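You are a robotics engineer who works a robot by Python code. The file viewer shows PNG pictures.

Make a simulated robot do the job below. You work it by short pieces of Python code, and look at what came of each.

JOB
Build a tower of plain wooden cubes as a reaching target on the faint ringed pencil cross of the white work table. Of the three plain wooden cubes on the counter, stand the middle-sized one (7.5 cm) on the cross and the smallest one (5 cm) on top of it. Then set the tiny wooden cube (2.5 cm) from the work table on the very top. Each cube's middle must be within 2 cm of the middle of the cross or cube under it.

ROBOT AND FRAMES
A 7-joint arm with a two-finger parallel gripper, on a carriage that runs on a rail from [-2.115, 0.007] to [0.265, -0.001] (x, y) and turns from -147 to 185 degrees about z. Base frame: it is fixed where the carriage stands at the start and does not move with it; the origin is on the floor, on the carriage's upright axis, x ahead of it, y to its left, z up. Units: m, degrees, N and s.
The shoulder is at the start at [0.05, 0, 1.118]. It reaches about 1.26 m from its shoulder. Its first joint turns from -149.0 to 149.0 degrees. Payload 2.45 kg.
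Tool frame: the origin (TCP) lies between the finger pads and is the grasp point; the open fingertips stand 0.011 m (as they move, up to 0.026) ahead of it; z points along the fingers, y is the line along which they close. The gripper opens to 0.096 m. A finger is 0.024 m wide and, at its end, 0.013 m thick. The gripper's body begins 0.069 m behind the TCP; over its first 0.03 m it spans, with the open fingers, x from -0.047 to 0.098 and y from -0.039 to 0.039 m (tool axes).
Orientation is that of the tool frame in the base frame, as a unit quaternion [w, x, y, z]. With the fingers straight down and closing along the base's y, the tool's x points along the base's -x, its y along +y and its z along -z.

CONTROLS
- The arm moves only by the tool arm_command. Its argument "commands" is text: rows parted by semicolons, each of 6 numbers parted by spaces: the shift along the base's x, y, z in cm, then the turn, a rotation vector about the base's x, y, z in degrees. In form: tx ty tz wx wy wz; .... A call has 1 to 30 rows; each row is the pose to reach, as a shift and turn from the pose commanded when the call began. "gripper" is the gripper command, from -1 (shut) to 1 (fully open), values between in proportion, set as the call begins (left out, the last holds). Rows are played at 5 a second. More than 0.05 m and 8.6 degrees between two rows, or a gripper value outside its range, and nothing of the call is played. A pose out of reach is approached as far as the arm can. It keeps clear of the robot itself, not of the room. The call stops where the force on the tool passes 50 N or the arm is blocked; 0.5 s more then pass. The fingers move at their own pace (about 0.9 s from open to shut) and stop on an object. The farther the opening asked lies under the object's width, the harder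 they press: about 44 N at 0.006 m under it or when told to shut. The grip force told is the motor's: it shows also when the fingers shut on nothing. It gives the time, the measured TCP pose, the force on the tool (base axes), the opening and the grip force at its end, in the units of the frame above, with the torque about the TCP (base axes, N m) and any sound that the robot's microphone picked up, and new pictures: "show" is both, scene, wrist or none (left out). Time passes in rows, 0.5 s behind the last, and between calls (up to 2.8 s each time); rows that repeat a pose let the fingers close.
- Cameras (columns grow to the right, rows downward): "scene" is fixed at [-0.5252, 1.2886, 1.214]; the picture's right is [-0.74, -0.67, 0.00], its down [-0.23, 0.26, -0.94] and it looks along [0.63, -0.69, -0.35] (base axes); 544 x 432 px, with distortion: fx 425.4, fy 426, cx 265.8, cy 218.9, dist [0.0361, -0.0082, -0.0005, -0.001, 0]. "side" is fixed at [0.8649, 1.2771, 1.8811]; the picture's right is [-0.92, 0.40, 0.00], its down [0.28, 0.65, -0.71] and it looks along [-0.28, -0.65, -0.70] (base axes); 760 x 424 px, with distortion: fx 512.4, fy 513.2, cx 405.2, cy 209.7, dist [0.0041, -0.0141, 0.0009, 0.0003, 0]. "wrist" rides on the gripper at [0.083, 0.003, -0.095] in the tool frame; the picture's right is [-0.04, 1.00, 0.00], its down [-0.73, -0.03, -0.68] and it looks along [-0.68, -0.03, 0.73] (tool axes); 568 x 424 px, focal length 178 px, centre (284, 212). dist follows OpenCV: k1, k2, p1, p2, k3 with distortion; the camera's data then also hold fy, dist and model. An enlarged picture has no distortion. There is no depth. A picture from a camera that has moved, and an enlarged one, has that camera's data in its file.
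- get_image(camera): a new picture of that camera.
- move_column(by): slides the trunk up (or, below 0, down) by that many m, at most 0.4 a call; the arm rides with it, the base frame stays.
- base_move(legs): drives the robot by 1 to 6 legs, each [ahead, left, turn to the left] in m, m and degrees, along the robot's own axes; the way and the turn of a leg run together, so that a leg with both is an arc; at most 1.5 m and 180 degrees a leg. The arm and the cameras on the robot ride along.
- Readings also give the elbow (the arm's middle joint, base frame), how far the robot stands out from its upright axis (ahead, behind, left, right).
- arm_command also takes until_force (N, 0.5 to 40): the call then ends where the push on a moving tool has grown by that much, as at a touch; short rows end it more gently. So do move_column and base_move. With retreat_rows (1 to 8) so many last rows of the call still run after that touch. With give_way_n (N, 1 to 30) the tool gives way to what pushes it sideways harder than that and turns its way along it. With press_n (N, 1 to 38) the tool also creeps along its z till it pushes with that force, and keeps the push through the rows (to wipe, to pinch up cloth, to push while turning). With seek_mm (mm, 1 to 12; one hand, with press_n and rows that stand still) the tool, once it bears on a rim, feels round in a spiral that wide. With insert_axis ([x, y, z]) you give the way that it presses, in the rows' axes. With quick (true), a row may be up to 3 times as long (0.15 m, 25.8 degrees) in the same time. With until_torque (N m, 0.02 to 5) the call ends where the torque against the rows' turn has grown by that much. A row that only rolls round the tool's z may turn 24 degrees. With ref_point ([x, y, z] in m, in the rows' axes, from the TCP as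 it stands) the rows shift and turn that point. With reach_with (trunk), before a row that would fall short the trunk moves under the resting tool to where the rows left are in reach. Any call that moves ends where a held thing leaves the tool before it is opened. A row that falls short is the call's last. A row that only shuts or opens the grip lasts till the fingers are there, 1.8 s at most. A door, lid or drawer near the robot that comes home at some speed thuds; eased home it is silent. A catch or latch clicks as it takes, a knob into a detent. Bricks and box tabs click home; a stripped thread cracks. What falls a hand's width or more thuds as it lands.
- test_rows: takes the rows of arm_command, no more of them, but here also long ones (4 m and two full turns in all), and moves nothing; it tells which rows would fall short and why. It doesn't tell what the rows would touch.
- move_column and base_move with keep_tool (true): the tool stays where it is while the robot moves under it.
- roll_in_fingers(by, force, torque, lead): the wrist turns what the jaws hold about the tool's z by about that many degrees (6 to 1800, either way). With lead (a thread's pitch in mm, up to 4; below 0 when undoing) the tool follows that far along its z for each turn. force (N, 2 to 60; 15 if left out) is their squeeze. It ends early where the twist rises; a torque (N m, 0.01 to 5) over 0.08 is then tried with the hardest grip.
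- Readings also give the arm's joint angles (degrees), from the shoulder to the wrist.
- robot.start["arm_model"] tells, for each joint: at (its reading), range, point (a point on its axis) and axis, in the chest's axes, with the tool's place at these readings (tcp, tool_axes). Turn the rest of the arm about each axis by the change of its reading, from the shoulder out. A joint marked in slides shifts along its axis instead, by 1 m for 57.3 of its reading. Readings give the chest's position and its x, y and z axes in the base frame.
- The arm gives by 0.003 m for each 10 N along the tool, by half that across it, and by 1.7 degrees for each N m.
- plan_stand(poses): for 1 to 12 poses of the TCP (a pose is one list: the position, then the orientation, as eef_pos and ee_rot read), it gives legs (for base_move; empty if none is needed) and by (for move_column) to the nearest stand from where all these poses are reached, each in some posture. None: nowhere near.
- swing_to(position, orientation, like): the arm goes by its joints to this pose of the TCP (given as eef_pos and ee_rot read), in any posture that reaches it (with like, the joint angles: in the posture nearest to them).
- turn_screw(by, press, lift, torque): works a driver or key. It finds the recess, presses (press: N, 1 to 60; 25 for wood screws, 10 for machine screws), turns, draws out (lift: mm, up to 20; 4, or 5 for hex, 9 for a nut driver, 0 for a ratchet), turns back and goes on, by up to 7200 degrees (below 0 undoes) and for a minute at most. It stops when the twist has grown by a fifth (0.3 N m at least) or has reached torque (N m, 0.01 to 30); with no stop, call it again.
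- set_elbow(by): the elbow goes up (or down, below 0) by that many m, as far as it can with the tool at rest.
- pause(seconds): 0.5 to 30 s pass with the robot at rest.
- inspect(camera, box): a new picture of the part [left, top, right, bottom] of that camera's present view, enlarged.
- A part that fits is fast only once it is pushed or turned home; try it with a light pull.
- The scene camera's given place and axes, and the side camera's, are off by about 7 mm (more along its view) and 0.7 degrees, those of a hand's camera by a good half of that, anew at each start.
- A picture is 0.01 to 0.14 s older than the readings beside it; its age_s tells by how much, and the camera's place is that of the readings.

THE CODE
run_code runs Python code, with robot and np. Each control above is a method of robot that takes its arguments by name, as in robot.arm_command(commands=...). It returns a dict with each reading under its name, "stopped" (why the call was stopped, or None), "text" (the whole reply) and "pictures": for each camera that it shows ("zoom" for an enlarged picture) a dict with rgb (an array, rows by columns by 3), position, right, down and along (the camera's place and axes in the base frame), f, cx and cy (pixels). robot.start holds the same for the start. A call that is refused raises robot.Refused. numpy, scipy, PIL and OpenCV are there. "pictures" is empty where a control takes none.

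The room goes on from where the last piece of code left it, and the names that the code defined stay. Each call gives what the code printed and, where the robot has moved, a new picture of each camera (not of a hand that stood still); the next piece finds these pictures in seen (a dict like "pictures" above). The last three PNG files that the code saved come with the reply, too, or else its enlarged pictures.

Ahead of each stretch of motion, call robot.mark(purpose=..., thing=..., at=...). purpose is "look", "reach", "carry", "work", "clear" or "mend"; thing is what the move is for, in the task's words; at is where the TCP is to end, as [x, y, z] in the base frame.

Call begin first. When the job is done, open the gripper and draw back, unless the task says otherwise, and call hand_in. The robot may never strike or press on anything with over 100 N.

Request:
begin()

```text
The code runs in /workdir/runs/start0.
time: 0.0
eef_pos: [0.4431, 0.4882, 1.1973]
ee_rot: [0.0, -0.001, 1.0, 0.001]
force: [-0.2, -0.6, -0.3]
moment: [0.0, 0.01, 0.0]
finger_gap: 0.0959
grip_force: 0.1
joint angles: [-51.2, 115.2, 6.7, 6.7, 0.0, -115.2, 51.2]
elbow: [0.3836, 0.4191, 1.3694]
trunk travel left (down, up): [-0.623, 0.087]
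robot x, y, heading: [0.0011, 0.0012, -0.1]
stands out: [0.495, 2.325, 0.558, 0.219]
chest position: [-0.0012, 0.0, 1.117]
chest axes: [[1.0, 0.0, 0.0], [0.0, 1.0, 0.0], [0.0, 0.0, 1.0]]
at 0 s; pictures: scene, wrist, side
```

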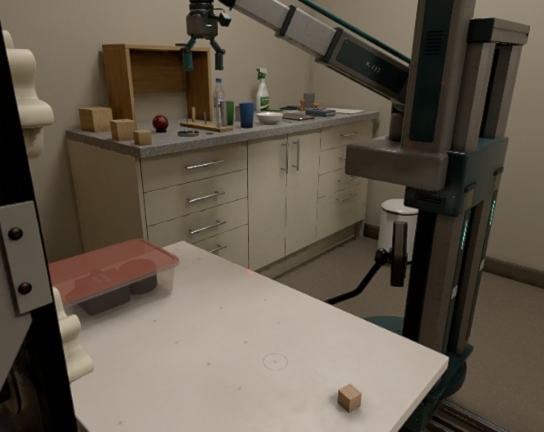

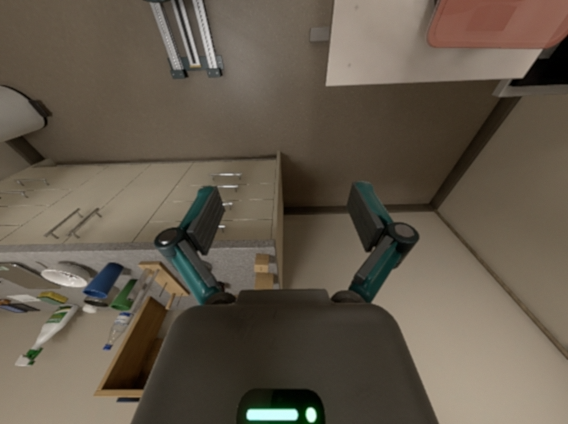

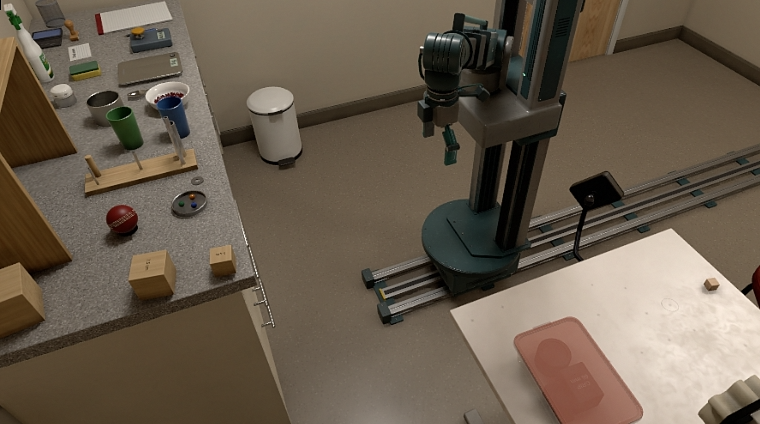

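```python
import json
print({k:v for k,v in robot.start.items() if k not in('pictures','text')})
for k,p in robot.start['pictures'].items():
    print(k,{a:b for a,b in p.items() if a!='rgb'},p['rgb'].shape)
from PIL import Image
Z={}
def zoom(name,cam,box):
    r=robot.inspect(camera=cam,box=box)
    p=r['pictures']['zoom']; Z[name]=p
    Image.fromarray(p['rgb']).save(name+'.png')
    print(name,p['rgb'].shape,{a:b for a,b in p.items() if a!='rgb'})
    return p
zoom('sc_cubes','scene',[70,90,170,165])
zoom('si_cubes','side',[115,225,255,315])
zoom('sc_tab','scene',[250,335,380,425])
```

```text
{'stopped': None, 'time': 0.0, 'eef_pos': [0.4431, 0.4882, 1.1973], 'ee_rot': [0.0, -0.001, 1.0, 0.001], 'force': [-0.2, -0.6, -0.3], 'moment': [0.0, 0.01, 0.0], 'finger_gap': 0.0959, 'grip_force': 0.1, 'joint angles': [-51.2, 115.2, 6.7, 6.7, 0.0, -115.2, 51.2], 'elbow': [0.3836, 0.4191, 1.3694], 'trunk travel left (down, up)': [-0.623, 0.087], 'robot x, y, heading': [0.0011, 0.0012, -0.1], 'stands out': [0.495, 2.325, 0.558, 0.219], 'chest position': [-0.0012, 0.0, 1.117], 'chest axes': [[1.0, 0.0, 0.0], [0.0, 1.0, 0.0], [0.0, 0.0, 1.0]], 'arm_model': {'at': [-51.16, 115.24, 6.68, 6.68, 0.0, -115.16, 51.16], 'range': [[-147.0, 147.0], [38.0, 138.0], [0.0, 17.0], [0.0, 17.0], [-164.0, 164.0], [-115.0, 115.0], [-172.0, 172.0]], 'point': [[0.05, 0.0, -0.13], [0.05, 0.0, 0.0], [0.309, 0.3217, 0.1947], [0.3865, 0.4179, 0.2529], [0.3865, 0.4179, 0.2529], [0.4432, 0.4884, 0.2955], [0.4433, 0.4884, 0.2305]], 'axis': [[0.0, 0.0, -1.0], [0.7789, -0.6271, 0.0], [0.5673, 0.7046, 0.4263], [0.5673, 0.7046, 0.4263], [0.5673, 0.7046, 0.4263], [0.7789, -0.6271, 0.0], [0.0008, 0.0009, -1.0]], 'slides': [False, False, True, True, False, False, False], 'tcp': [0.4434, 0.4886, 0.0789], 'tool_axes':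 [[-1.0, 0.0, -0.0008], [0.0, 1.0, 0.0009], [0.0008, 0.0009, -1.0]]}}
scene {'position': array([-0.5252,  1.2886,  1.214 ]), 'right': array([-0.7412, -0.6713,  0.    ]), 'down': array([-0.2349,  0.2593, -0.9368]), 'along': array([ 0.6288, -0.6944, -0.3499]), 'f': 425.4, 'cx': 265.8, 'cy': 218.9, 'fy': 426.0, 'dist': array([ 0.0361, -0.0082, -0.0005, -0.001 ,  0.    ]), 'model': 'radial', 'age_s': 0.121} (432, 544, 3)
wrist {'position': array([0.3604, 0.4917, 1.2923]), 'right': array([0.0402, 0.9992, 0.0013]), 'down': array([ 0.7324, -0.0303,  0.6802]), 'along': array([ 0.6797, -0.0264, -0.733 ]), 'f': 178.1, 'cx': 284.0, 'cy': 212.0, 'age_s': 0.126} (424, 568, 3)
side {'position': array([0.8649, 1.2771, 1.8811]), 'right': array([-0.9173,  0.3983,  0.    ]), 'down': array([ 0.2806,  0.6463, -0.7097]), 'along': array([-0.2826, -0.6509, -0.7045]), 'f': 512.4, 'cx': 405.2, 'cy': 209.7, 'fy': 513.2, 'dist': array([ 0.0041, -0.0141,  0.0009,  0.0003,  0.    ]), 'model': 'radial', 'age_s': 0.119} (424, 760, 3)
sc_cubes (435, 544, 3) {'position': array([-0.5252,  1.2886,  1.214 ]), 'right': array([-0.7412, -0.6713,  0.    ]), 'down': array([-0.2349,  0.2593, -0.9368]), 'along': array([ 0.6288, -0.6944, -0.3499]), 'f': 2342.2, 'cx': 1068.1, 'cy': 716.5, 'age_s': 0.121}
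si_cubes (422, 760, 3) {'position': array([0.8649, 1.2771, 1.8811]), 'right': array([-0.9173,  0.3983,  0.    ]), 'down': array([ 0.2806,  0.6463, -0.7097]), 'along': array([-0.2826, -0.6509, -0.7045]), 'f': 2403.9, 'cx': 1413.2, 'cy': -71.3, 'age_s': 0.119}
sc_tab (435, 544, 3) {'position': array([-0.5252,  1.2886,  1.214 ]), 'right': array([-0.7412, -0.6713,  0.    ]), 'down': array([-0.2349,  0.2593, -0.9368]), 'along': array([ 0.6288, -0.6944, -0.3499]), 'f': 1787.7, 'cx': 65.8, 'cy': -454.4, 'age_s': 0.121}
at 0 s; pictures: sc_cubes.png, si_cubes.png, sc_tab.png
```

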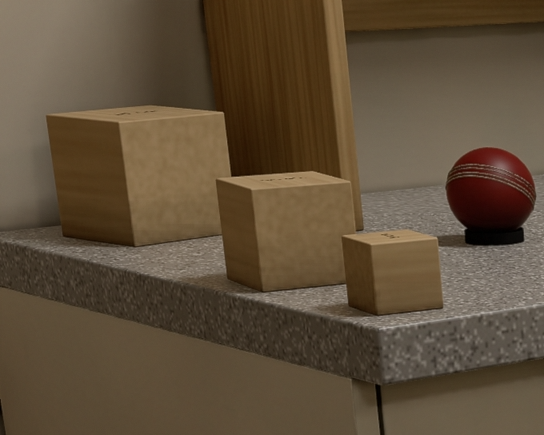

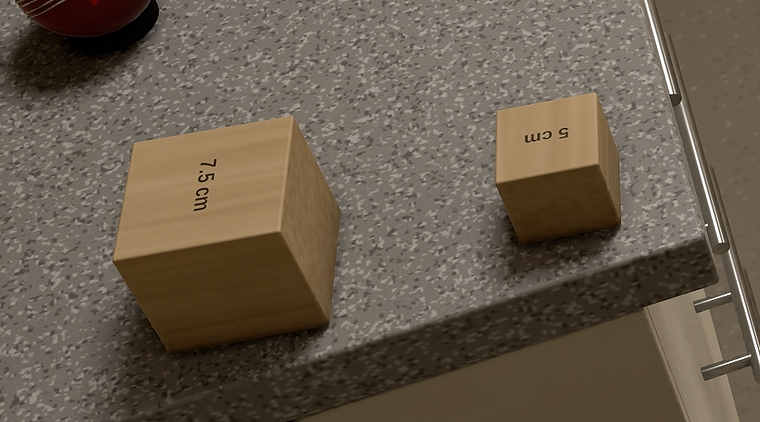

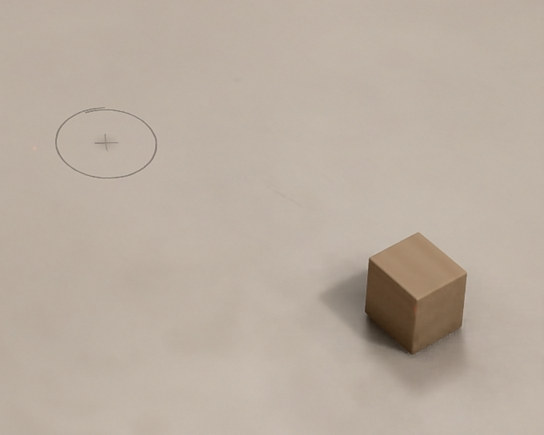

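```python
zoom('si_tab','side',[640,260,750,325])
zoom('sc_tiny','scene',[315,370,385,426])
zoom('si_all','side',[430,180,760,424])
```

```text
si_tab (422, 760, 3) {'position': array([0.8649, 1.2771, 1.8811]), 'right': array([-0.9173,  0.3983,  0.    ]), 'down': array([ 0.2806,  0.6463, -0.7097]), 'along': array([-0.2826, -0.6509, -0.7045]), 'f': 3328.0, 'cx': -1502.1, 'cy': -325.3, 'age_s': 0.119}
sc_tiny (435, 544, 3) {'position': array([-0.5252,  1.2886,  1.214 ]), 'right': array([-0.7412, -0.6713,  0.    ]), 'down': array([-0.2349,  0.2593, -0.9368]), 'along': array([ 0.6288, -0.6944, -0.3499]), 'f': 3323.5, 'cx': -382.6, 'cy': -1170.6, 'age_s': 0.121}
si_all (422, 760, 3) {'position': array([0.8649, 1.2771, 1.8811]), 'right': array([-0.9173,  0.3983,  0.    ]), 'down': array([ 0.2806,  0.6463, -0.7097]), 'along': array([-0.2826, -0.6509, -0.7045]), 'f': 884.9, 'cx': 55.1, 'cy': 51.6, 'age_s': 0.119}
at 0 s; pictures: si_tab.png, sc_tiny.png, si_all.png
```

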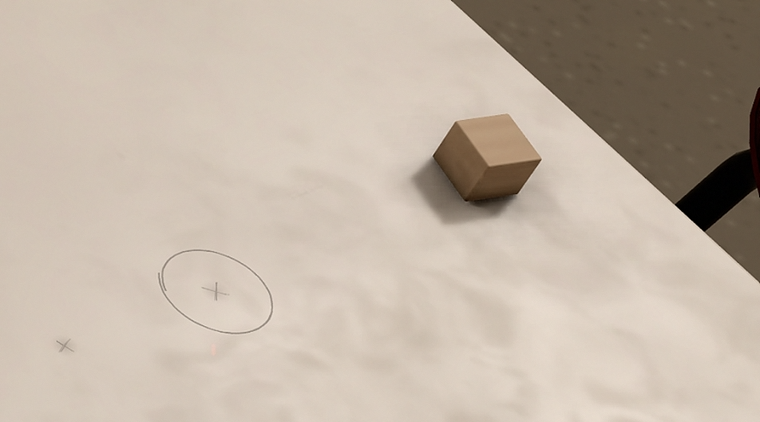

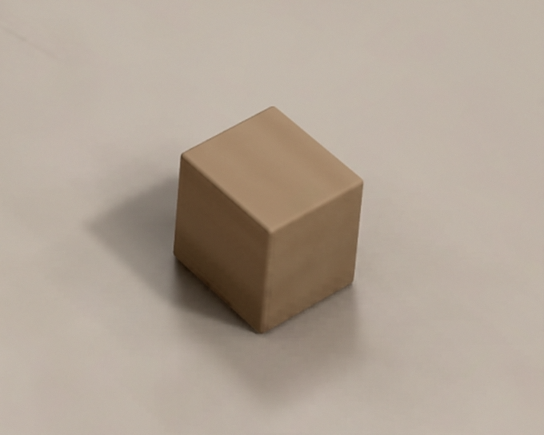

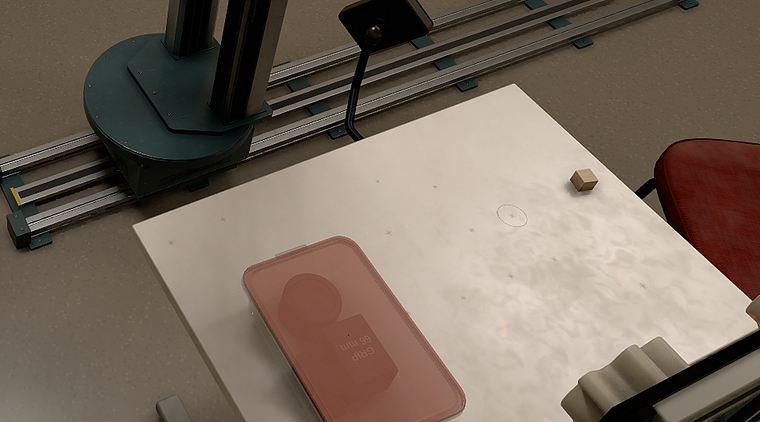

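```python
from scipy.optimize import least_squares
from scipy.spatial.transform import Rotation as R
import cv2
def ray(p,u,v):
    if 'dist' in p:
        K=np.array([[p['f'],0,p['cx']],[0,p['fy'],p['cy']],[0,0,1]])
        x,y=cv2.undistortPoints(np.array([[[u,v]]],float),K,np.array(p['dist']))[0,0]
    else:
        x,y=(u-p['cx'])/p['f'],(v-p['cy'])/p['f']
    d=np.array(p['right'])*x+np.array(p['down'])*y+np.array(p['along'])
    return np.array(p['position']),d/np.linalg.norm(d)
def tri(*obs):
    A=np.zeros((3,3));b=np.zeros(3);rs=[ray(*o) for o in obs]
    for o,d in rs:
        M=np.eye(3)-np.outer(d,d);A+=M;b+=M@o
    X=np.linalg.solve(A,b)
    return X,[np.linalg.norm(np.cross(X-o,d)) for o,d in rs]
def onz(p,u,v,z):
    o,d=ray(p,u,v);return o+d*(z-o[2])/d[2]
def proj(p,X):
    X=np.array(X,float)-p['position']
    x=X@p['right']/(X@p['along']);y=X@p['down']/(X@p['along'])
    if 'dist' in p:
        k1,k2,p1,p2,k3=p['dist'];r2=x*x+y*y;s=1+k1*r2+k2*r2*r2
        x,y=x*s+2*p1*x*y+p2*(r2+2*x*x),y*s+p1*(r2+2*y*y)+2*p2*x*y
    return np.stack([p['cx']+p['f']*x,p['cy']+p.get('fy',p['f'])*y],-1)
np.set_printoptions(precision=4,suppress=True,linewidth=150)
print('cross',tri((Z['sc_tab'],106,143),(Z['si_tab'],216,291.5)))
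# 7.5
sc,si=Z['sc_cubes'],Z['si_cubes']
for n,a,b in [('m -x+y top',(251,189),(280,232)),('m +x+y top',(216,178),(113,261)),('m -x-y top',(350,181),(293,116)),('m +x-y top',(312,171),(133,143)),('m -x+y bot',(262,292),(329,324)),('m +x+y bot',(227,278),(169,352)),
  ('s -x+y top',(371,245),(599,164)),('s +x+y top',(342,236),(496,183)),('s -x-y top',(438,237),(597,93)),('s -x+y bot',(377,315),(621,225)),('s +x+y bot',(348,304),(520,243))]:
    print(n,tri((sc,*a),(si,*b)))
sc,si=Z['sc_tiny'],Z['si_tab']
for a,b in [((272,106),(456,121)),((364,181),(508,114)),((271,232),(541,158)),((181,154),(487,166)),((174,255),(466,201)),((261,334),(518,193))]:
    print(tri((sc,*a),(si,*b)))
S=robot.start['pictures']
print('table corners',tri((S['scene'],183,241),(S['side'],450,310)),tri((S['scene'],448,357),(S['side'],671,229)))
```

```text
cross (array([-0.1214,  0.8197,  0.7119]), [np.float64(0.0021652652054844884), np.float64(0.002165265205484422)])
m -x+y top (array([1.0756, 0.4089, 0.9755]), [np.float64(0.003569730536459706), np.float64(0.0035697305364598047)])
m +x+y top (array([1.1492, 0.3956, 0.9755]), [np.float64(0.0036058072496694686), np.float64(0.003605807249669737)])
m -x-y top (array([1.0631, 0.3351, 0.975 ]), [np.float64(0.003352297538895096), np.float64(0.0033522975388953903)])
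m +x-y top (array([1.1371, 0.3221, 0.9748]), [np.float64(0.0031578979036040937), np.float64(0.0031578979036038556)])
m -x+y bot (array([1.0759, 0.4092, 0.9012]), [np.float64(0.0028724735264151475), np.float64(0.0028724735264151523)])
m +x+y bot (array([1.15  , 0.3956, 0.9012]), [np.float64(0.0026804010566428603), np.float64(0.0026804010566427927)])
s -x+y top (array([0.9308, 0.4037, 0.9501]), [np.float64(0.003317915539463461), np.float64(0.003317915539463547)])
s +x+y top (array([0.98  , 0.3959, 0.9503]), [np.float64(0.0032278735088745554), np.float64(0.003227873508874647)])
s -x-y top (array([0.9232, 0.355 , 0.9504]), [np.float64(0.003799632452156065), np.float64(0.0037996324521559445)])
s -x+y bot (array([0.9312, 0.4043, 0.9017]), [np.float64(0.0031541532156331036), np.float64(0.0031541532156329714)])
s +x+y bot (array([0.9808, 0.3963, 0.9023]), [np.float64(0.002928125363852001), np.float64(0.0029281253638518707)])
(array([-0.2609,  0.8023,  0.736 ]), [np.float64(0.0024519142177561026), np.float64(0.002451914217756085)])
(array([-0.2851,  0.808 ,  0.7356]), [np.float64(0.002694043241205815), np.float64(0.0026940432412060782)])
(array([-0.2789,  0.8315,  0.7357]), [np.float64(0.00233430040553593), np.float64(0.002334300405535976)])
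(array([-0.2545,  0.8255,  0.7356]), [np.float64(0.0023332037028167716), np.float64(0.0023332037028169533)])
(array([-0.2551,  0.8263,  0.7113]), [np.float64(0.002248566994866402), np.float64(0.002248566994866549)])
(array([-0.2791,  0.8322,  0.7112]), [np.float64(0.002180597322359968), np.float64(0.0021805973223602425)])
table corners (array([0.4362, 0.5945, 0.7097]), [np.float64(0.0017798114634577995), np.float64(0.0017798114634575883)]) (array([-0.3396,  0.5983,  0.7078]), [np.float64(0.004112686379439566), np.float64(0.004112686379439558)])
at 0 s; pictures: none, as the robot has not moved
```

```python
zoom('sc_grip','scene',[155,0,255,80])
zoom('si_grip','side',[370,85,520,170])
zoom('w_cubes','wrist',[200,220,330,317])
tcp=np.array(robot.start['eef_pos'])
for n in ['sc_grip','si_grip']:
    print(n,[proj(Z[n],tcp+d) for d in ([0,0.048,-0.011],[0,-0.048,-0.011],[0,0,0.069])])
print('tablet',tri((S['scene'],399,255),(S['side'],597,190)))
print('ball',tri((S['scene'],160,122),(S['side'],122,218)))
print('shelf foot',tri((Z['sc_cubes'],362,230),(S['side'],72,261)))
print('box',tri((S['scene'],140,240),(S['side'],517,338)),tri((S['scene'],178,260),(S['side'],577,318)))
```

```text
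sc_grip (435, 544, 3) {'position': array([-0.5252,  1.2886,  1.214 ]), 'right': array([-0.7412, -0.6713,  0.    ]), 'down': array([-0.2349,  0.2593, -0.9368]), 'along': array([ 0.6288, -0.6944, -0.3499]), 'f': 2328.6, 'cx': 602.1, 'cy': 1186.9, 'age_s': 0.121}
si_grip (422, 760, 3) {'position': array([0.8649, 1.2771, 1.8811]), 'right': array([-0.9173,  0.3983,  0.    ]), 'down': array([ 0.2806,  0.6463, -0.7097]), 'along': array([-0.2826, -0.6509, -0.7045]), 'f': 2542.2, 'cx': 182.6, 'cy': 618.0, 'age_s': 0.119}
w_cubes (424, 568, 3) {'position': array([0.3604, 0.4917, 1.2923]), 'right': array([0.0402, 0.9992, 0.0013]), 'down': array([ 0.7324, -0.0303,  0.6802]), 'along': array([ 0.6797, -0.0264, -0.733 ]), 'f': 778.3, 'cx': 367.0, 'cy': -34.9, 'age_s': 0.126}
sc_grip [array([168.1905, 377.5173]), array([316.4007, 374.1969]), array([235.6645, 203.7718])]
si_grip [array([396.5591, 375.4145]), array([300.6924, 251.807 ]), array([356.   , 160.281])]
tablet (array([-0.1573,  0.4309,  0.7953]), [np.float64(0.0014228737298913458), np.float64(0.0014228737298914171)])
ball (array([1.1648, 0.1447, 0.943 ]), [np.float64(0.0028200557088249464), np.float64(0.002820055708825049)])
shelf foot (array([1.3005, 0.1897, 0.8947]), [np.float64(0.008006814185439892), np.float64(0.008006814185439685)])
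box (array([0.3563, 0.7796, 0.7955]), [np.float64(0.0015343685213938729), np.float64(0.001534368521393808)]) (array([0.1902, 0.7906, 0.798 ]), [np.float64(0.0028180736823617365), np.float64(0.002818073682361852)])
at 0 s; pictures: sc_grip.png, si_grip.png, w_cubes.png
```

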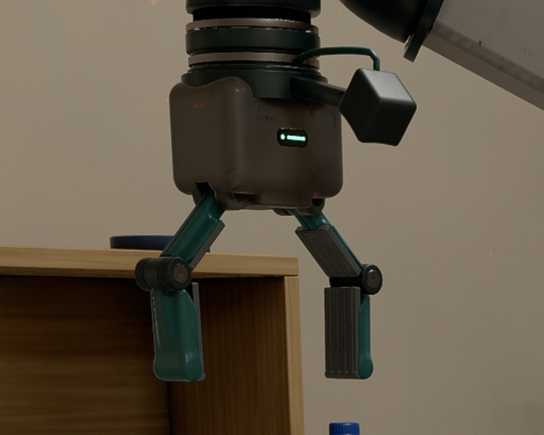

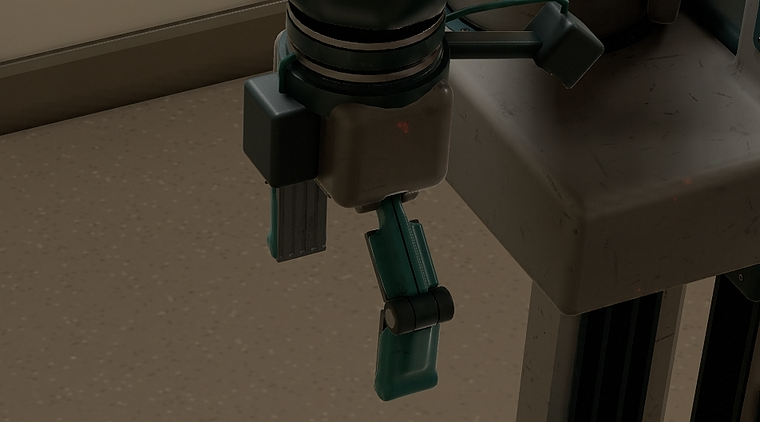

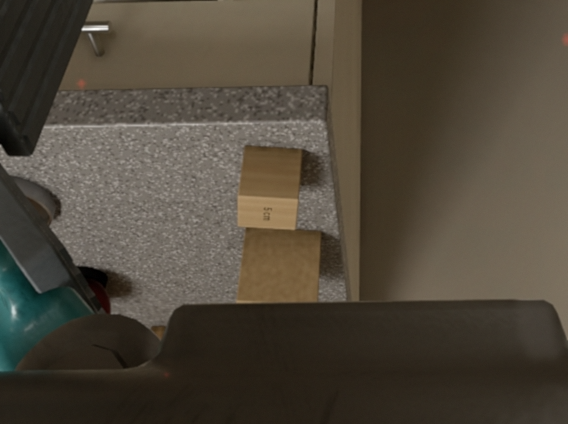

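```python
zoom('w_f','wrist',[150,130,430,300])
zoom('w_tab','wrist',[300,0,560,150])
for n in ['w_f']:
    print(n,[proj(Z[n],tcp+d) for d in ([0.012,0.048,-0.011],[-0.012,0.048,-0.011],[0.012,-0.048,-0.011],[-0.012,-0.048,-0.011])])
print(proj(Z['w_tab'],[0.4362,0.5945,0.7097]))
print(proj(Z['w_cubes'],[[0.9308, 0.4037, 0.9501],[0.98  , 0.3959, 0.9503],[0.9232, 0.355 , 0.9504],[0.9312, 0.4043, 0.9017]]))
zoom('sc_all','scene',[0,200,460,432])
```

```text
w_f (424, 568, 3) {'position': array([0.3604, 0.4917, 1.2923]), 'right': array([0.0402, 0.9992, 0.0013]), 'down': array([ 0.7324, -0.0303,  0.6802]), 'along': array([ 0.6797, -0.0264, -0.733 ]), 'f': 361.4, 'cx': 271.8, 'cy': 205.9, 'age_s': 0.126}
w_tab (424, 568, 3) {'position': array([0.3604, 0.4917, 1.2923]), 'right': array([0.0402, 0.9992, 0.0013]), 'down': array([ 0.7324, -0.0303,  0.6802]), 'along': array([ 0.6797, -0.0264, -0.733 ]), 'f': 389.2, 'cx': -35.0, 'cy': 463.1, 'age_s': 0.126}
w_f [array([395.2677, 195.4055]), array([408.6362, 143.0387]), array([151.3805, 202.9204]), array([133.1836, 152.5622])]
[ 50.8856 181.8379]
[[287.5199 193.0106]
 [284.7562 223.7065]
 [227.1574 189.7276]
 [292.3533 143.4192]]
sc_all (435, 544, 3) {'position': array([-0.5252,  1.2886,  1.214 ]), 'right': array([-0.7412, -0.6713,  0.    ]), 'down': array([-0.2349,  0.2593, -0.9368]), 'along': array([ 0.6288, -0.6944, -0.3499]), 'f': 508.6, 'cx': 313.1, 'cy': 169.3, 'age_s': 0.121}
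at 0 s; pictures: w_f.png, w_tab.png, sc_all.png
```

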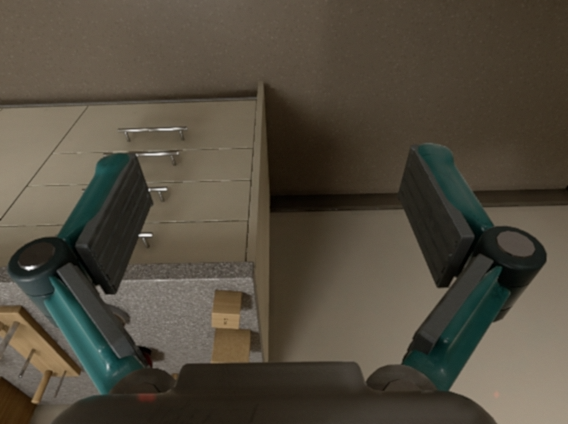

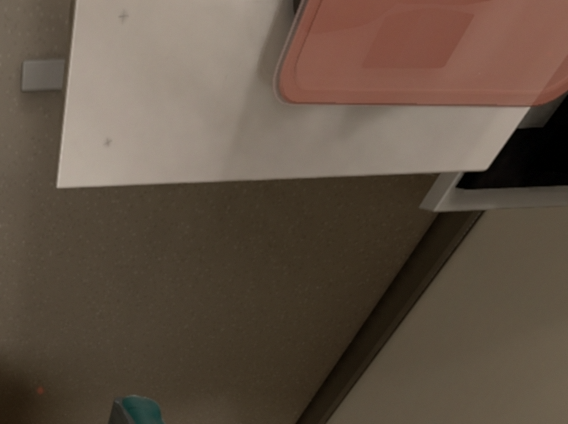

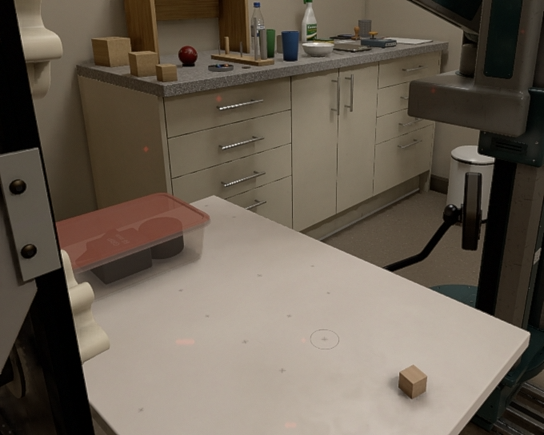

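```python
def qR(q): return R.from_quat([q[1],q[2],q[3],q[0]])
def corr(p,d):
    M=np.array([p['right'],p['down'],p['along']]).T
    M2=M@R.from_rotvec(d[3:6]).as_matrix()
    q=dict(p);q['position']=np.array(p['position'])+M@d[:3]
    q['right'],q['down'],q['along']=M2.T
    return q
def cc(x,y,yaw,z0,s,sx,sy,top):
    c,sn=np.cos(yaw),np.sin(yaw)
    return np.array([x+s/2*(c*sx-sn*sy),y+s/2*(sn*sx+c*sy),z0+s*top])
P0=dict(scene=np.zeros(6),side=np.zeros(6),wrist=np.zeros(6),m=np.array([1.106,.365,-.17]),s=np.array([.951,.375,-.16]),t=np.array([-.27,.817,-.25]),zc=np.array([.9]),zt=np.array([.71]),cross=np.array([-.121,.82]),tc1=np.array([.436,.594]),tc2=np.array([-.34,.598]))
OBS=[] # cam, pic, fn(P), uv, sigma px
def cube(n,sx,sy,top):
    s={'m':.075,'s':.05,'t':.025}[n];zz='zt' if n=='t' else 'zc'
    return lambda P:cc(*P[n],P[zz][0],s-0.0006,sx,sy,top)
def tool(r,v):
    X=np.array(r['eef_pos'])+qR(r['ee_rot']).apply(v)
    return lambda P:X
def ontab(n): return lambda P:np.r_[P[n],P['zt']]
def add(cam,pic,fn,uv,sg=1.5): OBS.append((cam,pic,fn,np.array(uv,float),sg))
for k,a,b in [(('m',-1,1,1),(251,189),(280,232)),(('m',1,1,1),(216,178),(113,261)),(('m',-1,-1,1),(350,181),(293,116)),(('m',1,-1,1),(312,171),(133,143)),(('m',-1,1,0),(262,292),(329,324)),(('m',1,1,0),(227,278),(169,352)),
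  (('s',-1,1,1),(371,245),(599,164)),(('s',1,1,1),(342,236),(496,183)),(('s',-1,-1,1),(438,237),(597,93)),(('s',-1,1,0),(377,315),(621,225)),(('s',1,1,0),(348,304),(520,243))]:
    add('scene',Z['sc_cubes'],cube(*k),a);add('side',Z['si_cubes'],cube(*k),b)
for k,a,b in [(('t',1,-1,1),(272,106),(456,121)),(('t',-1,-1,1),(364,181),(508,114)),(('t',-1,1,1),(271,232),(541,158)),(('t',1,1,1),(181,154),(487,166)),(('t',1,1,0),(174,255),(466,201)),(('t',-1,1,0),(261,334),(518,193))]:
    add('scene',Z['sc_tiny'],cube(*k),a,2);add('side',Z['si_tab'],cube(*k),b,2)
add('scene',Z['sc_tab'],ontab('cross'),(106,143),1);add('side',Z['si_tab'],ontab('cross'),(216,291.5),1)
add('scene',Z['sc_all'],ontab('tc1'),(213,195),1);add('side',Z['si_all'],ontab('tc1'),(132,226),1);add('wrist',Z['w_tab'],ontab('tc1'),(57,187.5),1)
add('scene',Z['sc_all'],ontab('tc2'),(529,333),1);add('side',Z['si_all'],ontab('tc2'),(514,84),1)
for k,a in [(('s',-1,1,1),(298,199)),(('s',1,1,1),(295,230)),(('s',-1,-1,1),(238,196)),(('s',1,-1,1),(238,226)),(('s',-1,1,0),(303,149)),(('s',-1,-1,0),(245,146)),(('m',-1,1,0),(320,232))]:
    add('wrist',Z['w_cubes'],cube(*k),a,1.5)
st=robot.start
add('scene',Z['sc_grip'],tool(st,[0,-.048,.011]),(343,378),3)
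add('scene',Z['sc_grip'],tool(st,[.012,.048,.011]),(205,379),4)
add('side',Z['si_grip'],tool(st,[0,-.048,.011]),(302.5,255.5),3)
add('side',Z['si_grip'],tool(st,[0,.060,.011]),(409,393),5)
for v,a in [([-.012,.048,.011],(399,195)),([.012,.048,.011],(412,146)),([-.012,-.048,.011],(153,201)),([.012,-.048,.011],(136,154))]:
    add('wrist',Z['w_f'],tool(st,v),a,2.5)
def solve(verbose=False):
    global PP
    keys=list(P0);idx=np.cumsum([0]+[len(P0[k]) for k in keys])
    un=lambda x:{k:x[idx[i]:idx[i+1]] for i,k in enumerate(keys)}
    def res(x):
        P=un(x);r=[]
        for cam,pic,fn,uv,sg in OBS: r+=list((proj(corr(pic,P[cam]),fn(P))-uv)/sg)
        for cam,s in (('scene',1),('side',1),('wrist',.55)):
            r+=list(P[cam]/(s*np.array([.005,.005,.008,.008,.008,.008])))
        return np.array(r)
    o=least_squares(res,np.concatenate([P0[k] for k in keys]),x_scale=0.01)
    PP=un(o.x);sd=un(np.sqrt(np.diag(np.linalg.pinv(o.jac.T@o.jac))))
    for k in keys: print(k,PP[k],'+-',sd[k])
    print('rms',np.sqrt(np.mean(o.fun**2)))
    for i,ob in enumerate(OBS):
        e=o.fun[2*i:2*i+2]
        if verbose or np.abs(e).max()>2: print(i,ob[0],ob[3],e*ob[4])
solve()
```

```text
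scene [-0.0044  0.0044  0.0047  0.0061 -0.0038 -0.007 ] +- [0.0033 0.0031 0.0041 0.0024 0.0025 0.003 ]
side [ 0.0013  0.0015 -0.0064  0.0016 -0.002  -0.0024] +- [0.0033 0.0037 0.0034 0.003  0.0027 0.0022]
wrist [-0.0013 -0.0004 -0.0002 -0.0018  0.0026 -0.    ] +- [0.0007 0.0006 0.0011 0.0025 0.0031 0.0031]
m [ 1.1095  0.3756 -0.1684] +- [0.0023 0.0021 0.0062]
s [ 0.9553  0.3847 -0.1583] +- [0.0019 0.0018 0.0099]
t [-0.2657  0.8199 -0.2382] +- [0.0028 0.0026 0.0101]
zc [0.9061] +- [0.0016]
zt [0.717] +- [0.002]
cross [-0.1184  0.8227] +- [0.0025 0.0023]
tc1 [0.4417 0.6018] +- [0.0015 0.0017]
tc2 [-0.333   0.6029] +- [0.0031 0.0033]
rms 0.47384274183682956
at 0 s; pictures: none, as the robot has not moved
```

```python
Rdown=R.from_matrix(np.diag([-1.,1,-1]))
def Ryaw(a): return R.from_euler('z',a)*Rdown
def quat(Rr):
    x,y,z,w=Rr.as_quat();return [w,x,y,z]
poses=[[*PP['m'][:2],z,*quat(Ryaw(PP['m'][2]))] for z in (.955,1.06)]+[[*PP['s'][:2],.94,*quat(Ryaw(PP['s'][2]))]]+[[*PP['cross'],z,*quat(Ryaw(PP['m'][2]))] for z in (.765,.95)]+[[*PP['t'][:2],.74,*quat(Ryaw(PP['t'][2]))]]
poses=[[float(a) for a in p] for p in poses]
print(robot.plan_stand(poses=poses)['text'])
```

```text
legs: [[0.228, -0.0007, 0.0], [0.0, 0.0, 30.0]]
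by: 0.0
at 0 s; pictures: scene, wrist, side
```

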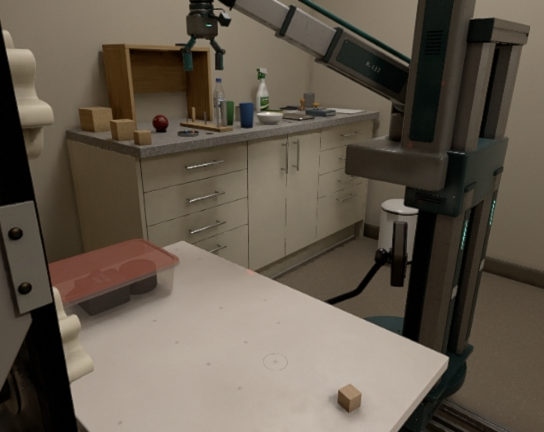

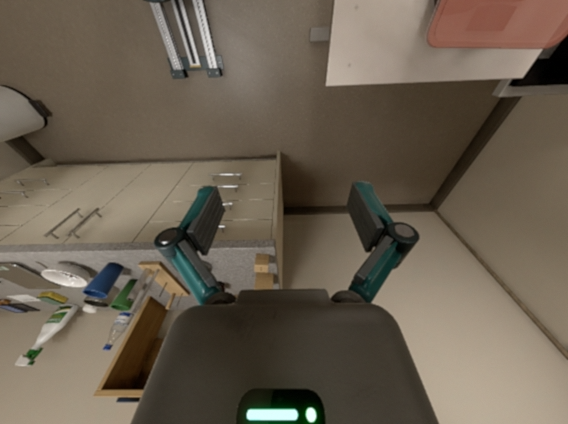

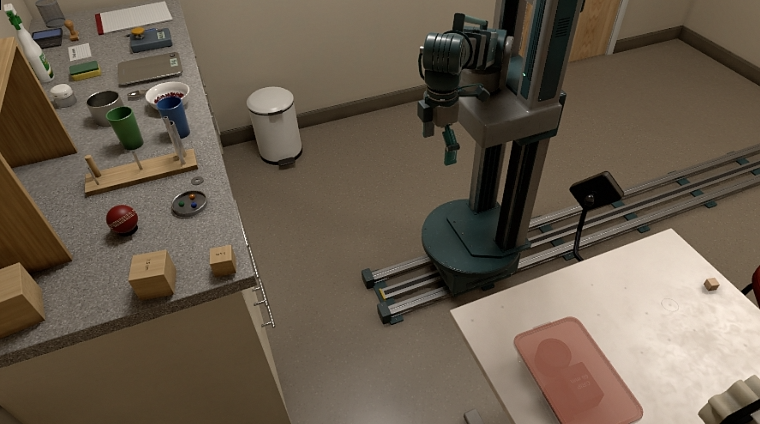

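```python
cur=np.array(st['eef_pos']);Rc=qR(st['ee_rot'])
def row(p,Rr,p0=None,R0=None):
    d=(np.array(p)-(cur if p0 is None else p0))*100;w=np.degrees((Rr*(Rc if R0 is None else R0).inv()).as_rotvec())
    return ' '.join('%.3f'%a for a in [*d,*w])
for bx in (.14,.18,.22):
    rows=[row(np.array(p[:3])-[bx,0,0],qR(p[3:])) for p in poses]
    print(bx,robot.test_rows(commands='; '.join(rows))['text'])
```

```text
0.14 would fall short: row 4, 5, 6 (row 4: the arm would meet the robot's body; short by 0.256 m and 0.0 degrees; no clear posture reaches the last pose from here; with reach_with the robot looks for a place from which the rows are in reach)
0.18 would fall short: row 4, 5, 6 (row 4: the arm would meet the robot's body; short by 0.303 m and 0.0 degrees; no clear posture reaches the last pose from here; with reach_with the robot looks for a place from which the rows are in reach)
0.22 would fall short: row 4, 5, 6 (row 4: the arm would meet the robot's body; short by 0.347 m and 0.0 degrees; no clear posture reaches the last pose from here; with reach_with the robot looks for a place from which the rows are in reach)
at 0 s; pictures: scene, wrist, side
```

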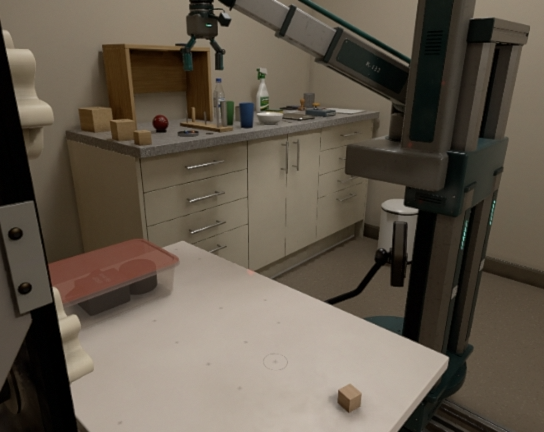

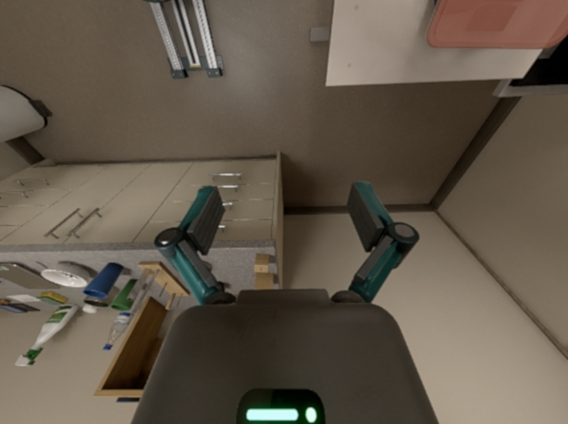

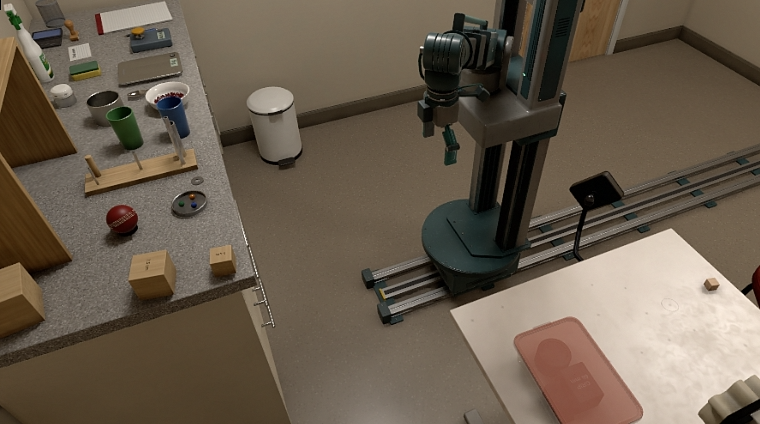

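```python
def C(p,cam): return corr(p,PP[cam])
print('far corner',onz(C(Z['w_tab'],'wrist'),487,170,.717), onz(C(Z['si_all'],'side'),757,328,.717))
for z in (.8,.9,1.0,1.1,1.2): print(z,onz(C(Z['si_all'],'side'),660,337,z),onz(C(Z['si_all'],'side'),562,403,z))
for uv in ((93,368),(53,120),(80,320),(30,50)): print(uv,tri((C(S['scene'],'scene'),*uv),(C(Z['si_all'],'side'),660,337)))
zoom('w_r','wrist',[380,0,568,200])
zoom('si_r','side',[600,300,760,424])
```

```text
far corner [0.4443 1.1112 0.717 ] [-0.2989  1.1095  0.717 ]
0.8 [-0.0873  1.0803  0.8   ] [0.0988 1.096  0.8   ]
0.9 [0.0006 1.099  0.9   ] [0.1695 1.1132 0.9   ]
1.0 [0.0885 1.1176 1.    ] [0.2403 1.1305 1.    ]
1.1 [0.1764 1.1363 1.1   ] [0.311  1.1477 1.1   ]
1.2 [0.2643 1.1549 1.2   ] [0.3817 1.1649 1.2   ]
(93, 368) (array([-0.0508,  1.0957,  0.8378]), [np.float64(0.008322167506886089), np.float64(0.008322167506886283)])
(53, 120) (array([0.1421, 1.0831, 1.1038]), [np.float64(0.05732667628002463), np.float64(0.057326676280024615)])
(80, 320) (array([-0.0116,  1.0959,  0.8863]), [np.float64(0.00046440365473790637), np.float64(0.000464403654737794)])
(30, 50) (array([0.2035, 1.0869, 1.1886]), [np.float64(0.07164507644819419), np.float64(0.0716450764481944)])
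w_r (424, 568, 3) {'position': array([0.3604, 0.4917, 1.2923]), 'right': array([0.0402, 0.9992, 0.0013]), 'down': array([ 0.7324, -0.0303,  0.6802]), 'along': array([ 0.6797, -0.0264, -0.733 ]), 'f': 377.6, 'cx': -34.1, 'cy': 449.4, 'age_s': 0.126}
si_r (422, 760, 3) {'position': array([0.8649, 1.2771, 1.8811]), 'right': array([-0.9173,  0.3983,  0.    ]), 'down': array([ 0.2806,  0.6463, -0.7097]), 'along': array([-0.2826, -0.6509, -0.7045]), 'f': 1738.7, 'cx': -553.4, 'cy': -305.2, 'age_s': 0.119}
at 0 s; pictures: w_r.png, si_r.png
```

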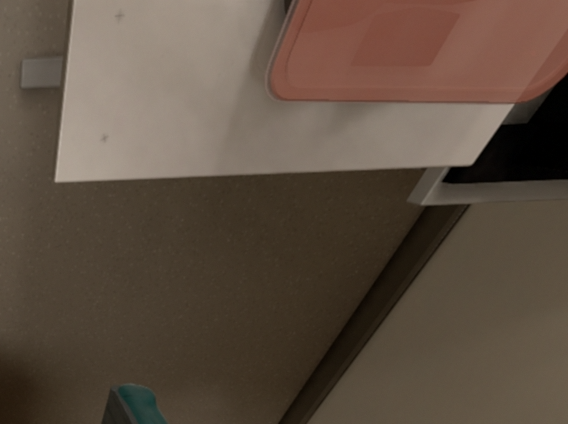

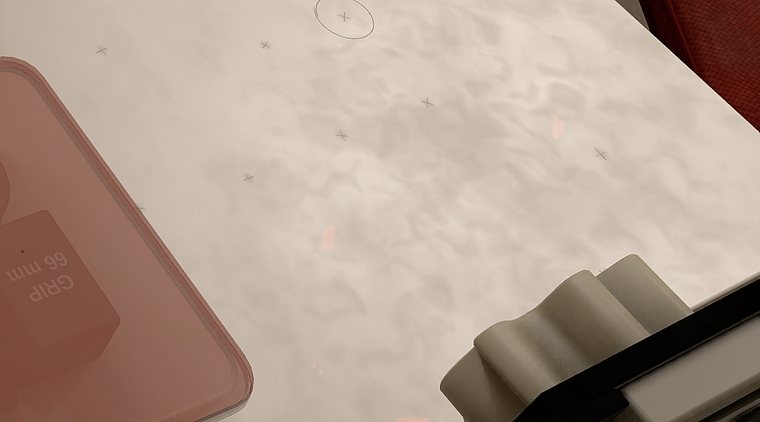

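```python
def brief(r):
    print({k:r.get(k) for k in ('stopped','time','eef_pos','ee_rot','force','moment','finger_gap','grip_force','joint angles','robot x, y, heading','chest position')})
    for k in r:
        if k not in st and k not in('text','pictures'): print(' +',k,r[k])
def bez(ctrl,n=400):
    c=np.array(ctrl,float);t=np.linspace(0,1,n)[:,None,None];c=np.repeat(c[None],n,0)
    while c.shape[1]>1: c=(1-t)*c[:,:-1]+t*c[:,1:]
    return c[:,0]
def path(p0,R0,ctrl,R1,vmax=.045,acc=.015,dec=.012,rot=(0,1),wmax=7.5):
    pts=bez([p0,*ctrl]);s=np.r_[0,np.cumsum(np.linalg.norm(np.diff(pts,axis=0),axis=1))];L=s[-1]
    w=(R1*R0.inv()).as_rotvec()
    for n in range(1,200):
        i=np.arange(n);v=np.minimum(vmax,np.minimum(acc*(i+.7),dec*(n-i-.4)))
        if v.sum()<L: continue
        d=np.cumsum(v)*L/v.sum()
        u=np.clip((d/L-rot[0])/(rot[1]-rot[0]),0,1);u=.5*u+.5*(3*u*u-2*u**3)
        if np.degrees(np.linalg.norm(w))*np.diff(np.r_[0,u]).max()<=wmax: break
    P=np.stack([np.interp(d,s,pts[:,k]) for k in range(3)],1)
    return [row(p,R.from_rotvec(w*a)*R0,p0,R0) for p,a in zip(P,u)],P
def sync(r):
    global cur,Rc
    cur=np.array(r['eef_pos']);Rc=qR(r['ee_rot'])
def go(ctrl,R1=None,kw={},**k):
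    global cur,Rc,last
    R1=Rc if R1 is None else R1
    rows,P=path(cur,Rc,ctrl,R1,**kw)
    assert len(rows)<=30,len(rows)
    r=robot.arm_command(commands='; '.join(rows),**k);last=r
    if r['stopped']: sync(r)
    else: cur=np.array(ctrl[-1],float);Rc=R1
    print(len(rows),'rows; aim',np.array(ctrl[-1]));brief(r);return r
gm=np.r_[PP['m'][:2],.956]
robot.mark(purpose='reach',thing='middle-sized wooden cube (7.5 cm)',at=gm.tolist())
r=robot.base_move(legs=[[0.16,0,0]]);brief(r);sync(r)
hov=np.r_[gm[:2],1.02]
ctrl=[hov+[-.12,.02,.12],hov+[0,0,.07],hov]
rows,P=path(cur,Rc,ctrl,Ryaw(PP['m'][2]));print(P)
print(robot.test_rows(commands='; '.join(rows+[row(gm,Ryaw(PP['m'][2]))]))['text'])
```

```text
{'stopped': None, 'time': 1.9, 'eef_pos': [0.6039, 0.4888, 1.1971], 'ee_rot': [0.001, -0.001, 1.0, 0.001], 'force': [0.0, 0.0, -0.3], 'moment': [-0.01, -0.03, 0.0], 'finger_gap': 0.0959, 'grip_force': 0.1, 'joint angles': [-51.2, 115.2, 6.7, 6.7, 0.0, -115.2, 51.2], 'robot x, y, heading': [0.1568, -0.0017, -0.0], 'chest position': [0.159, 0.0, 1.1175]}
[[0.6138 0.4864 1.1956]
 [0.6378 0.4806 1.192 ]
 [0.676  0.4715 1.186 ]
 [0.7183 0.4614 1.1791]
 [0.7606 0.4515 1.1717]
 [0.8029 0.4416 1.1638]
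 [0.845  0.4319 1.1553]
 [0.887  0.4224 1.146 ]
 [0.9288 0.413  1.1356]
 [0.9703 0.4039 1.1238]
 [1.0112 0.3951 1.1097]
 [1.0507 0.3869 1.092 ]
 [1.0852 0.3801 1.0687]
 [1.1038 0.3766 1.045 ]
 [1.1091 0.3756 1.027 ]
 [1.1095 0.3756 1.02  ]]
every row is in reach
at 2 s; pictures: scene, wrist, side
```

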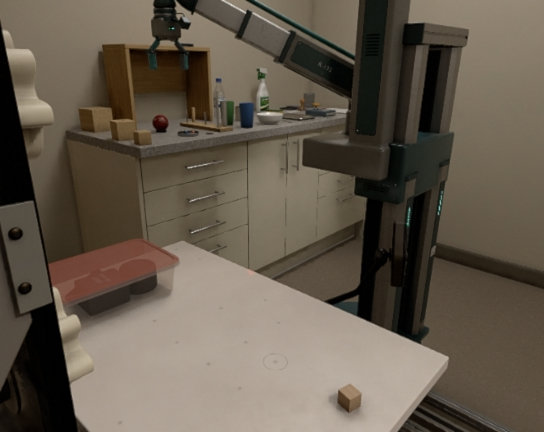

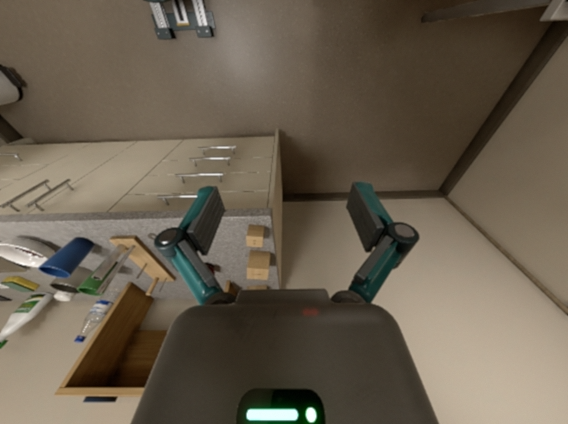

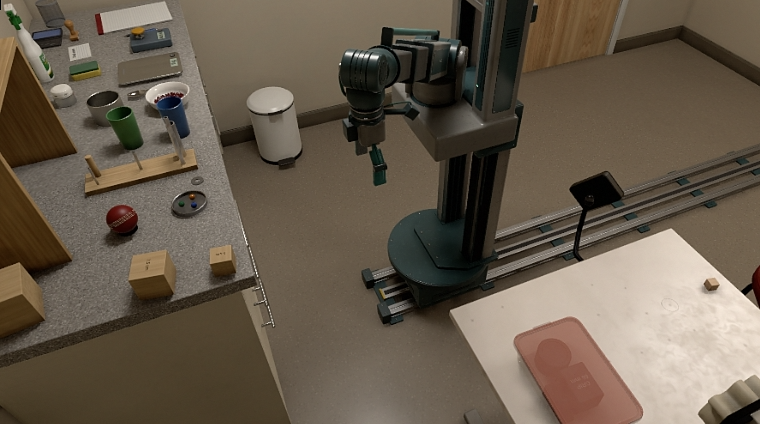

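```python
r=go(ctrl,Ryaw(PP['m'][2]));r_h1=r
from PIL import ImageDraw
def draw(name,cam,cubes,pts=()):
    p=C(Z[name],cam);im=Image.fromarray(Z[name]['rgb']);d=ImageDraw.Draw(im)
    X=[cc(*c,sx,sy,t) for c in cubes for sx in(-1,1) for sy in(-1,1) for t in(0,1)]+list(pts)
    for x in X:
        u,v=proj(p,x);d.ellipse([u-2,v-2,u+2,v+2],outline=(0,255,255))
    im.save(name+'.png')
cm=lambda:(*PP['m'],PP['zc'][0],.075)
cs=lambda:(*PP['s'],PP['zc'][0],.05)
ct=lambda:(*PP['t'],PP['zt'][0],.025)
tips=lambda r,z=.011:[tool(r,[a,b*r['finger_gap']/2,z])(0) for a in(-.012,.012) for b in(-1,1)]
zoom('w1','wrist',[150,30,430,240]);draw('w1','wrist',[cm(),cs()],tips(r))
zoom('sc1','scene',[75,75,175,155]);draw('sc1','scene',[cm(),cs()],tips(r))
zoom('si1','side',[70,190,260,305]);draw('si1','side',[cm(),cs()],tips(r))
```

```text
16 rows; aim [1.1095 0.3756 1.02  ]
{'stopped': None, 'time': 5.5, 'eef_pos': [1.1077, 0.3754, 1.0198], 'ee_rot': [-0.003, 0.083, 0.997, 0.0], 'force': [-0.4, 0.2, 1.0], 'moment': [-0.01, 0.0, -0.01], 'finger_gap': 0.0959, 'grip_force': 0.0, 'joint angles': [-22.6, 96.9, 15.0, 15.0, 0.1, -97.3, 32.2], 'robot x, y, heading': [0.1571, -0.0017, -0.0], 'chest position': [0.1595, 0.0003, 1.1175]}
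 + joints allow a turn about the tool's z of [140.0, -200.0]
w1 (424, 568, 3) {'position': array([1.0272, 0.3923, 1.1148]), 'right': array([ 0.2072,  0.9783, -0.0022]), 'down': array([ 0.7226, -0.1515,  0.6746]), 'along': array([ 0.6595, -0.1413, -0.7383]), 'f': 359.7, 'cx': 271.9, 'cy': 367.5, 'age_s': 0.119}
sc1 (435, 544, 3) {'position': array([-0.5252,  1.2886,  1.214 ]), 'right': array([-0.7412, -0.6713,  0.    ]), 'down': array([-0.2349,  0.2593, -0.9368]), 'along': array([ 0.6288, -0.6944, -0.3499]), 'f': 2328.2, 'cx': 1036.1, 'cy': 781.3, 'age_s': 0.114}
si1 (422, 760, 3) {'position': array([0.8649, 1.2771, 1.8811]), 'right': array([-0.9173,  0.3983,  0.    ]), 'down': array([ 0.2806,  0.6463, -0.7097]), 'along': array([-0.2826, -0.6509, -0.7045]), 'f': 1878.7, 'cx': 1261.4, 'cy': 72.8, 'age_s': 0.112}
at 6 s; pictures: scene, wrist, side, w1.png, sc1.png, si1.png
```

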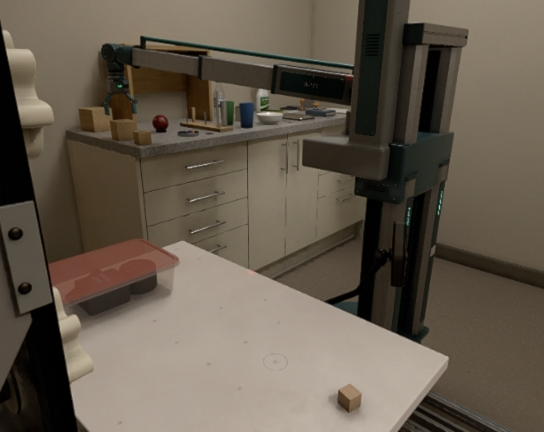

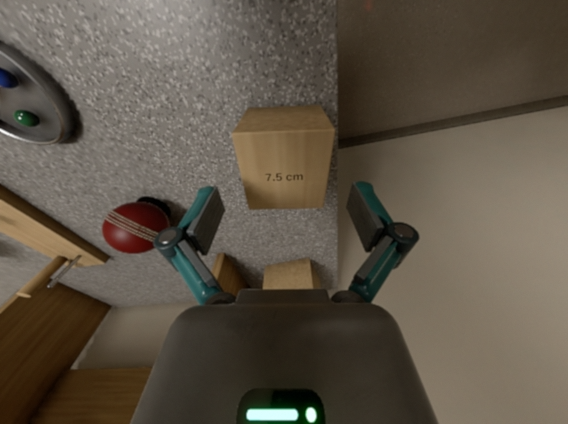

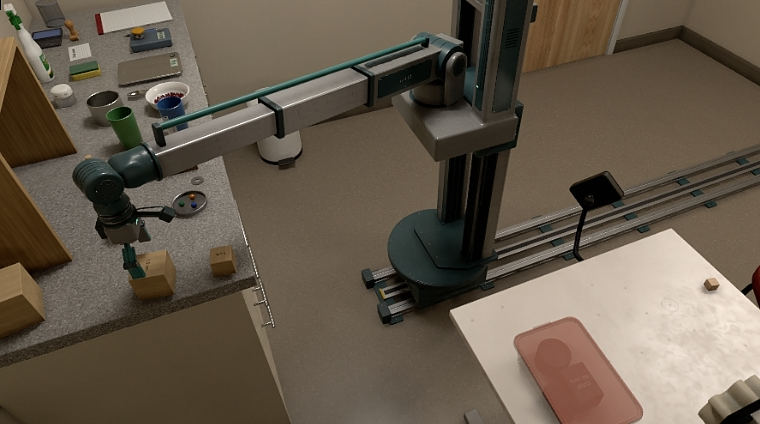

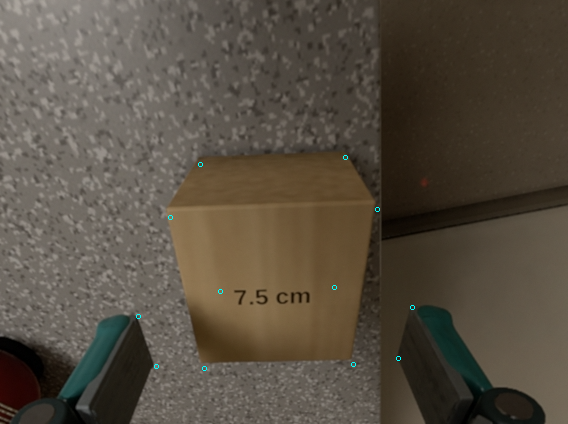

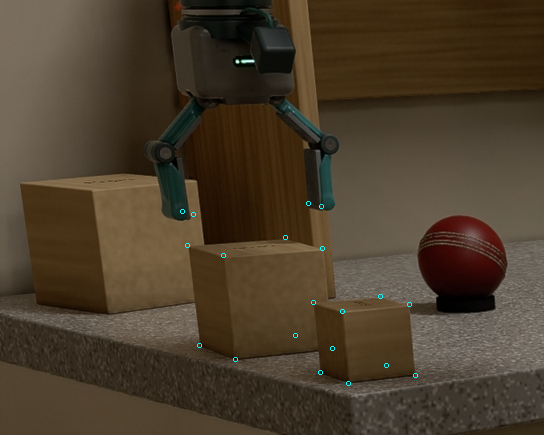

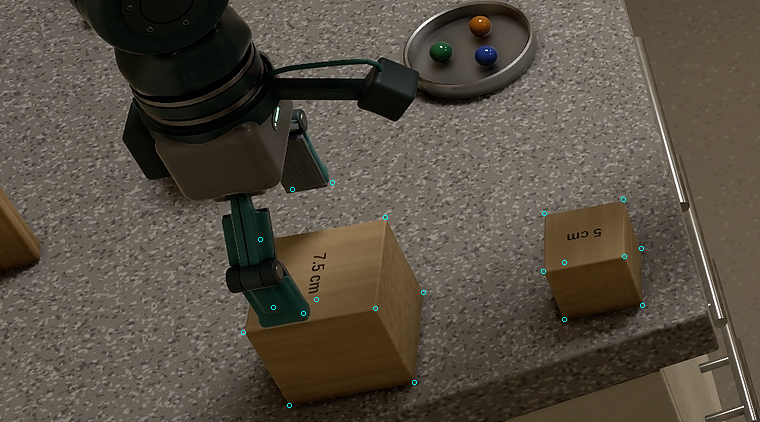

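```python
for k,a in [(('m',-1,-1,1),(168,209)),(('m',-1,1,1),(375,202)),(('m',1,-1,1),(202,363)),(('m',1,1,1),(352,359)),(('m',-1,-1,0),(199,158)),(('m',-1,1,0),(345,153))]:
    add('wrist',Z['w1'],cube(*k),a,2)
add('side',Z['si1'],tool(r_h1,[0,-.048,.011]),(310,189.5),3)
add('scene',Z['sc1'],tool(r_h1,[0,-.048,.011]),(315,209),3)
solve()
```

```text
scene [-0.0057  0.0046  0.0063  0.0069 -0.0026 -0.0072] +- [0.0024 0.003  0.0037 0.0023 0.0016 0.0027]
side [ 0.0003  0.0009 -0.0028  0.0016 -0.0005 -0.0016] +- [0.0032 0.0036 0.0019 0.003  0.0025 0.0014]
wrist [-0.0011  0.     -0.0003 -0.0006  0.0016 -0.0002] +- [0.0005 0.0005 0.0009 0.0014 0.0018 0.0028]
m [ 1.1065  0.3754 -0.1713] +- [0.0007 0.0006 0.0047]
s [ 0.953   0.3847 -0.1593] +- [0.0007 0.0007 0.0097]
t [-0.2648  0.8199 -0.2393] +- [0.0023 0.0025 0.0098]
zc [0.9069] +- [0.0009]
zt [0.7177] +- [0.0019]
cross [-0.1178  0.8225] +- [0.002  0.0022]
tc1 [0.4411 0.6014] +- [0.0012 0.0016]
tc2 [-0.3322  0.6033] +- [0.0028 0.0031]
rms 0.48812113578508737
at 6 s; pictures: none, as the robot has not moved
```

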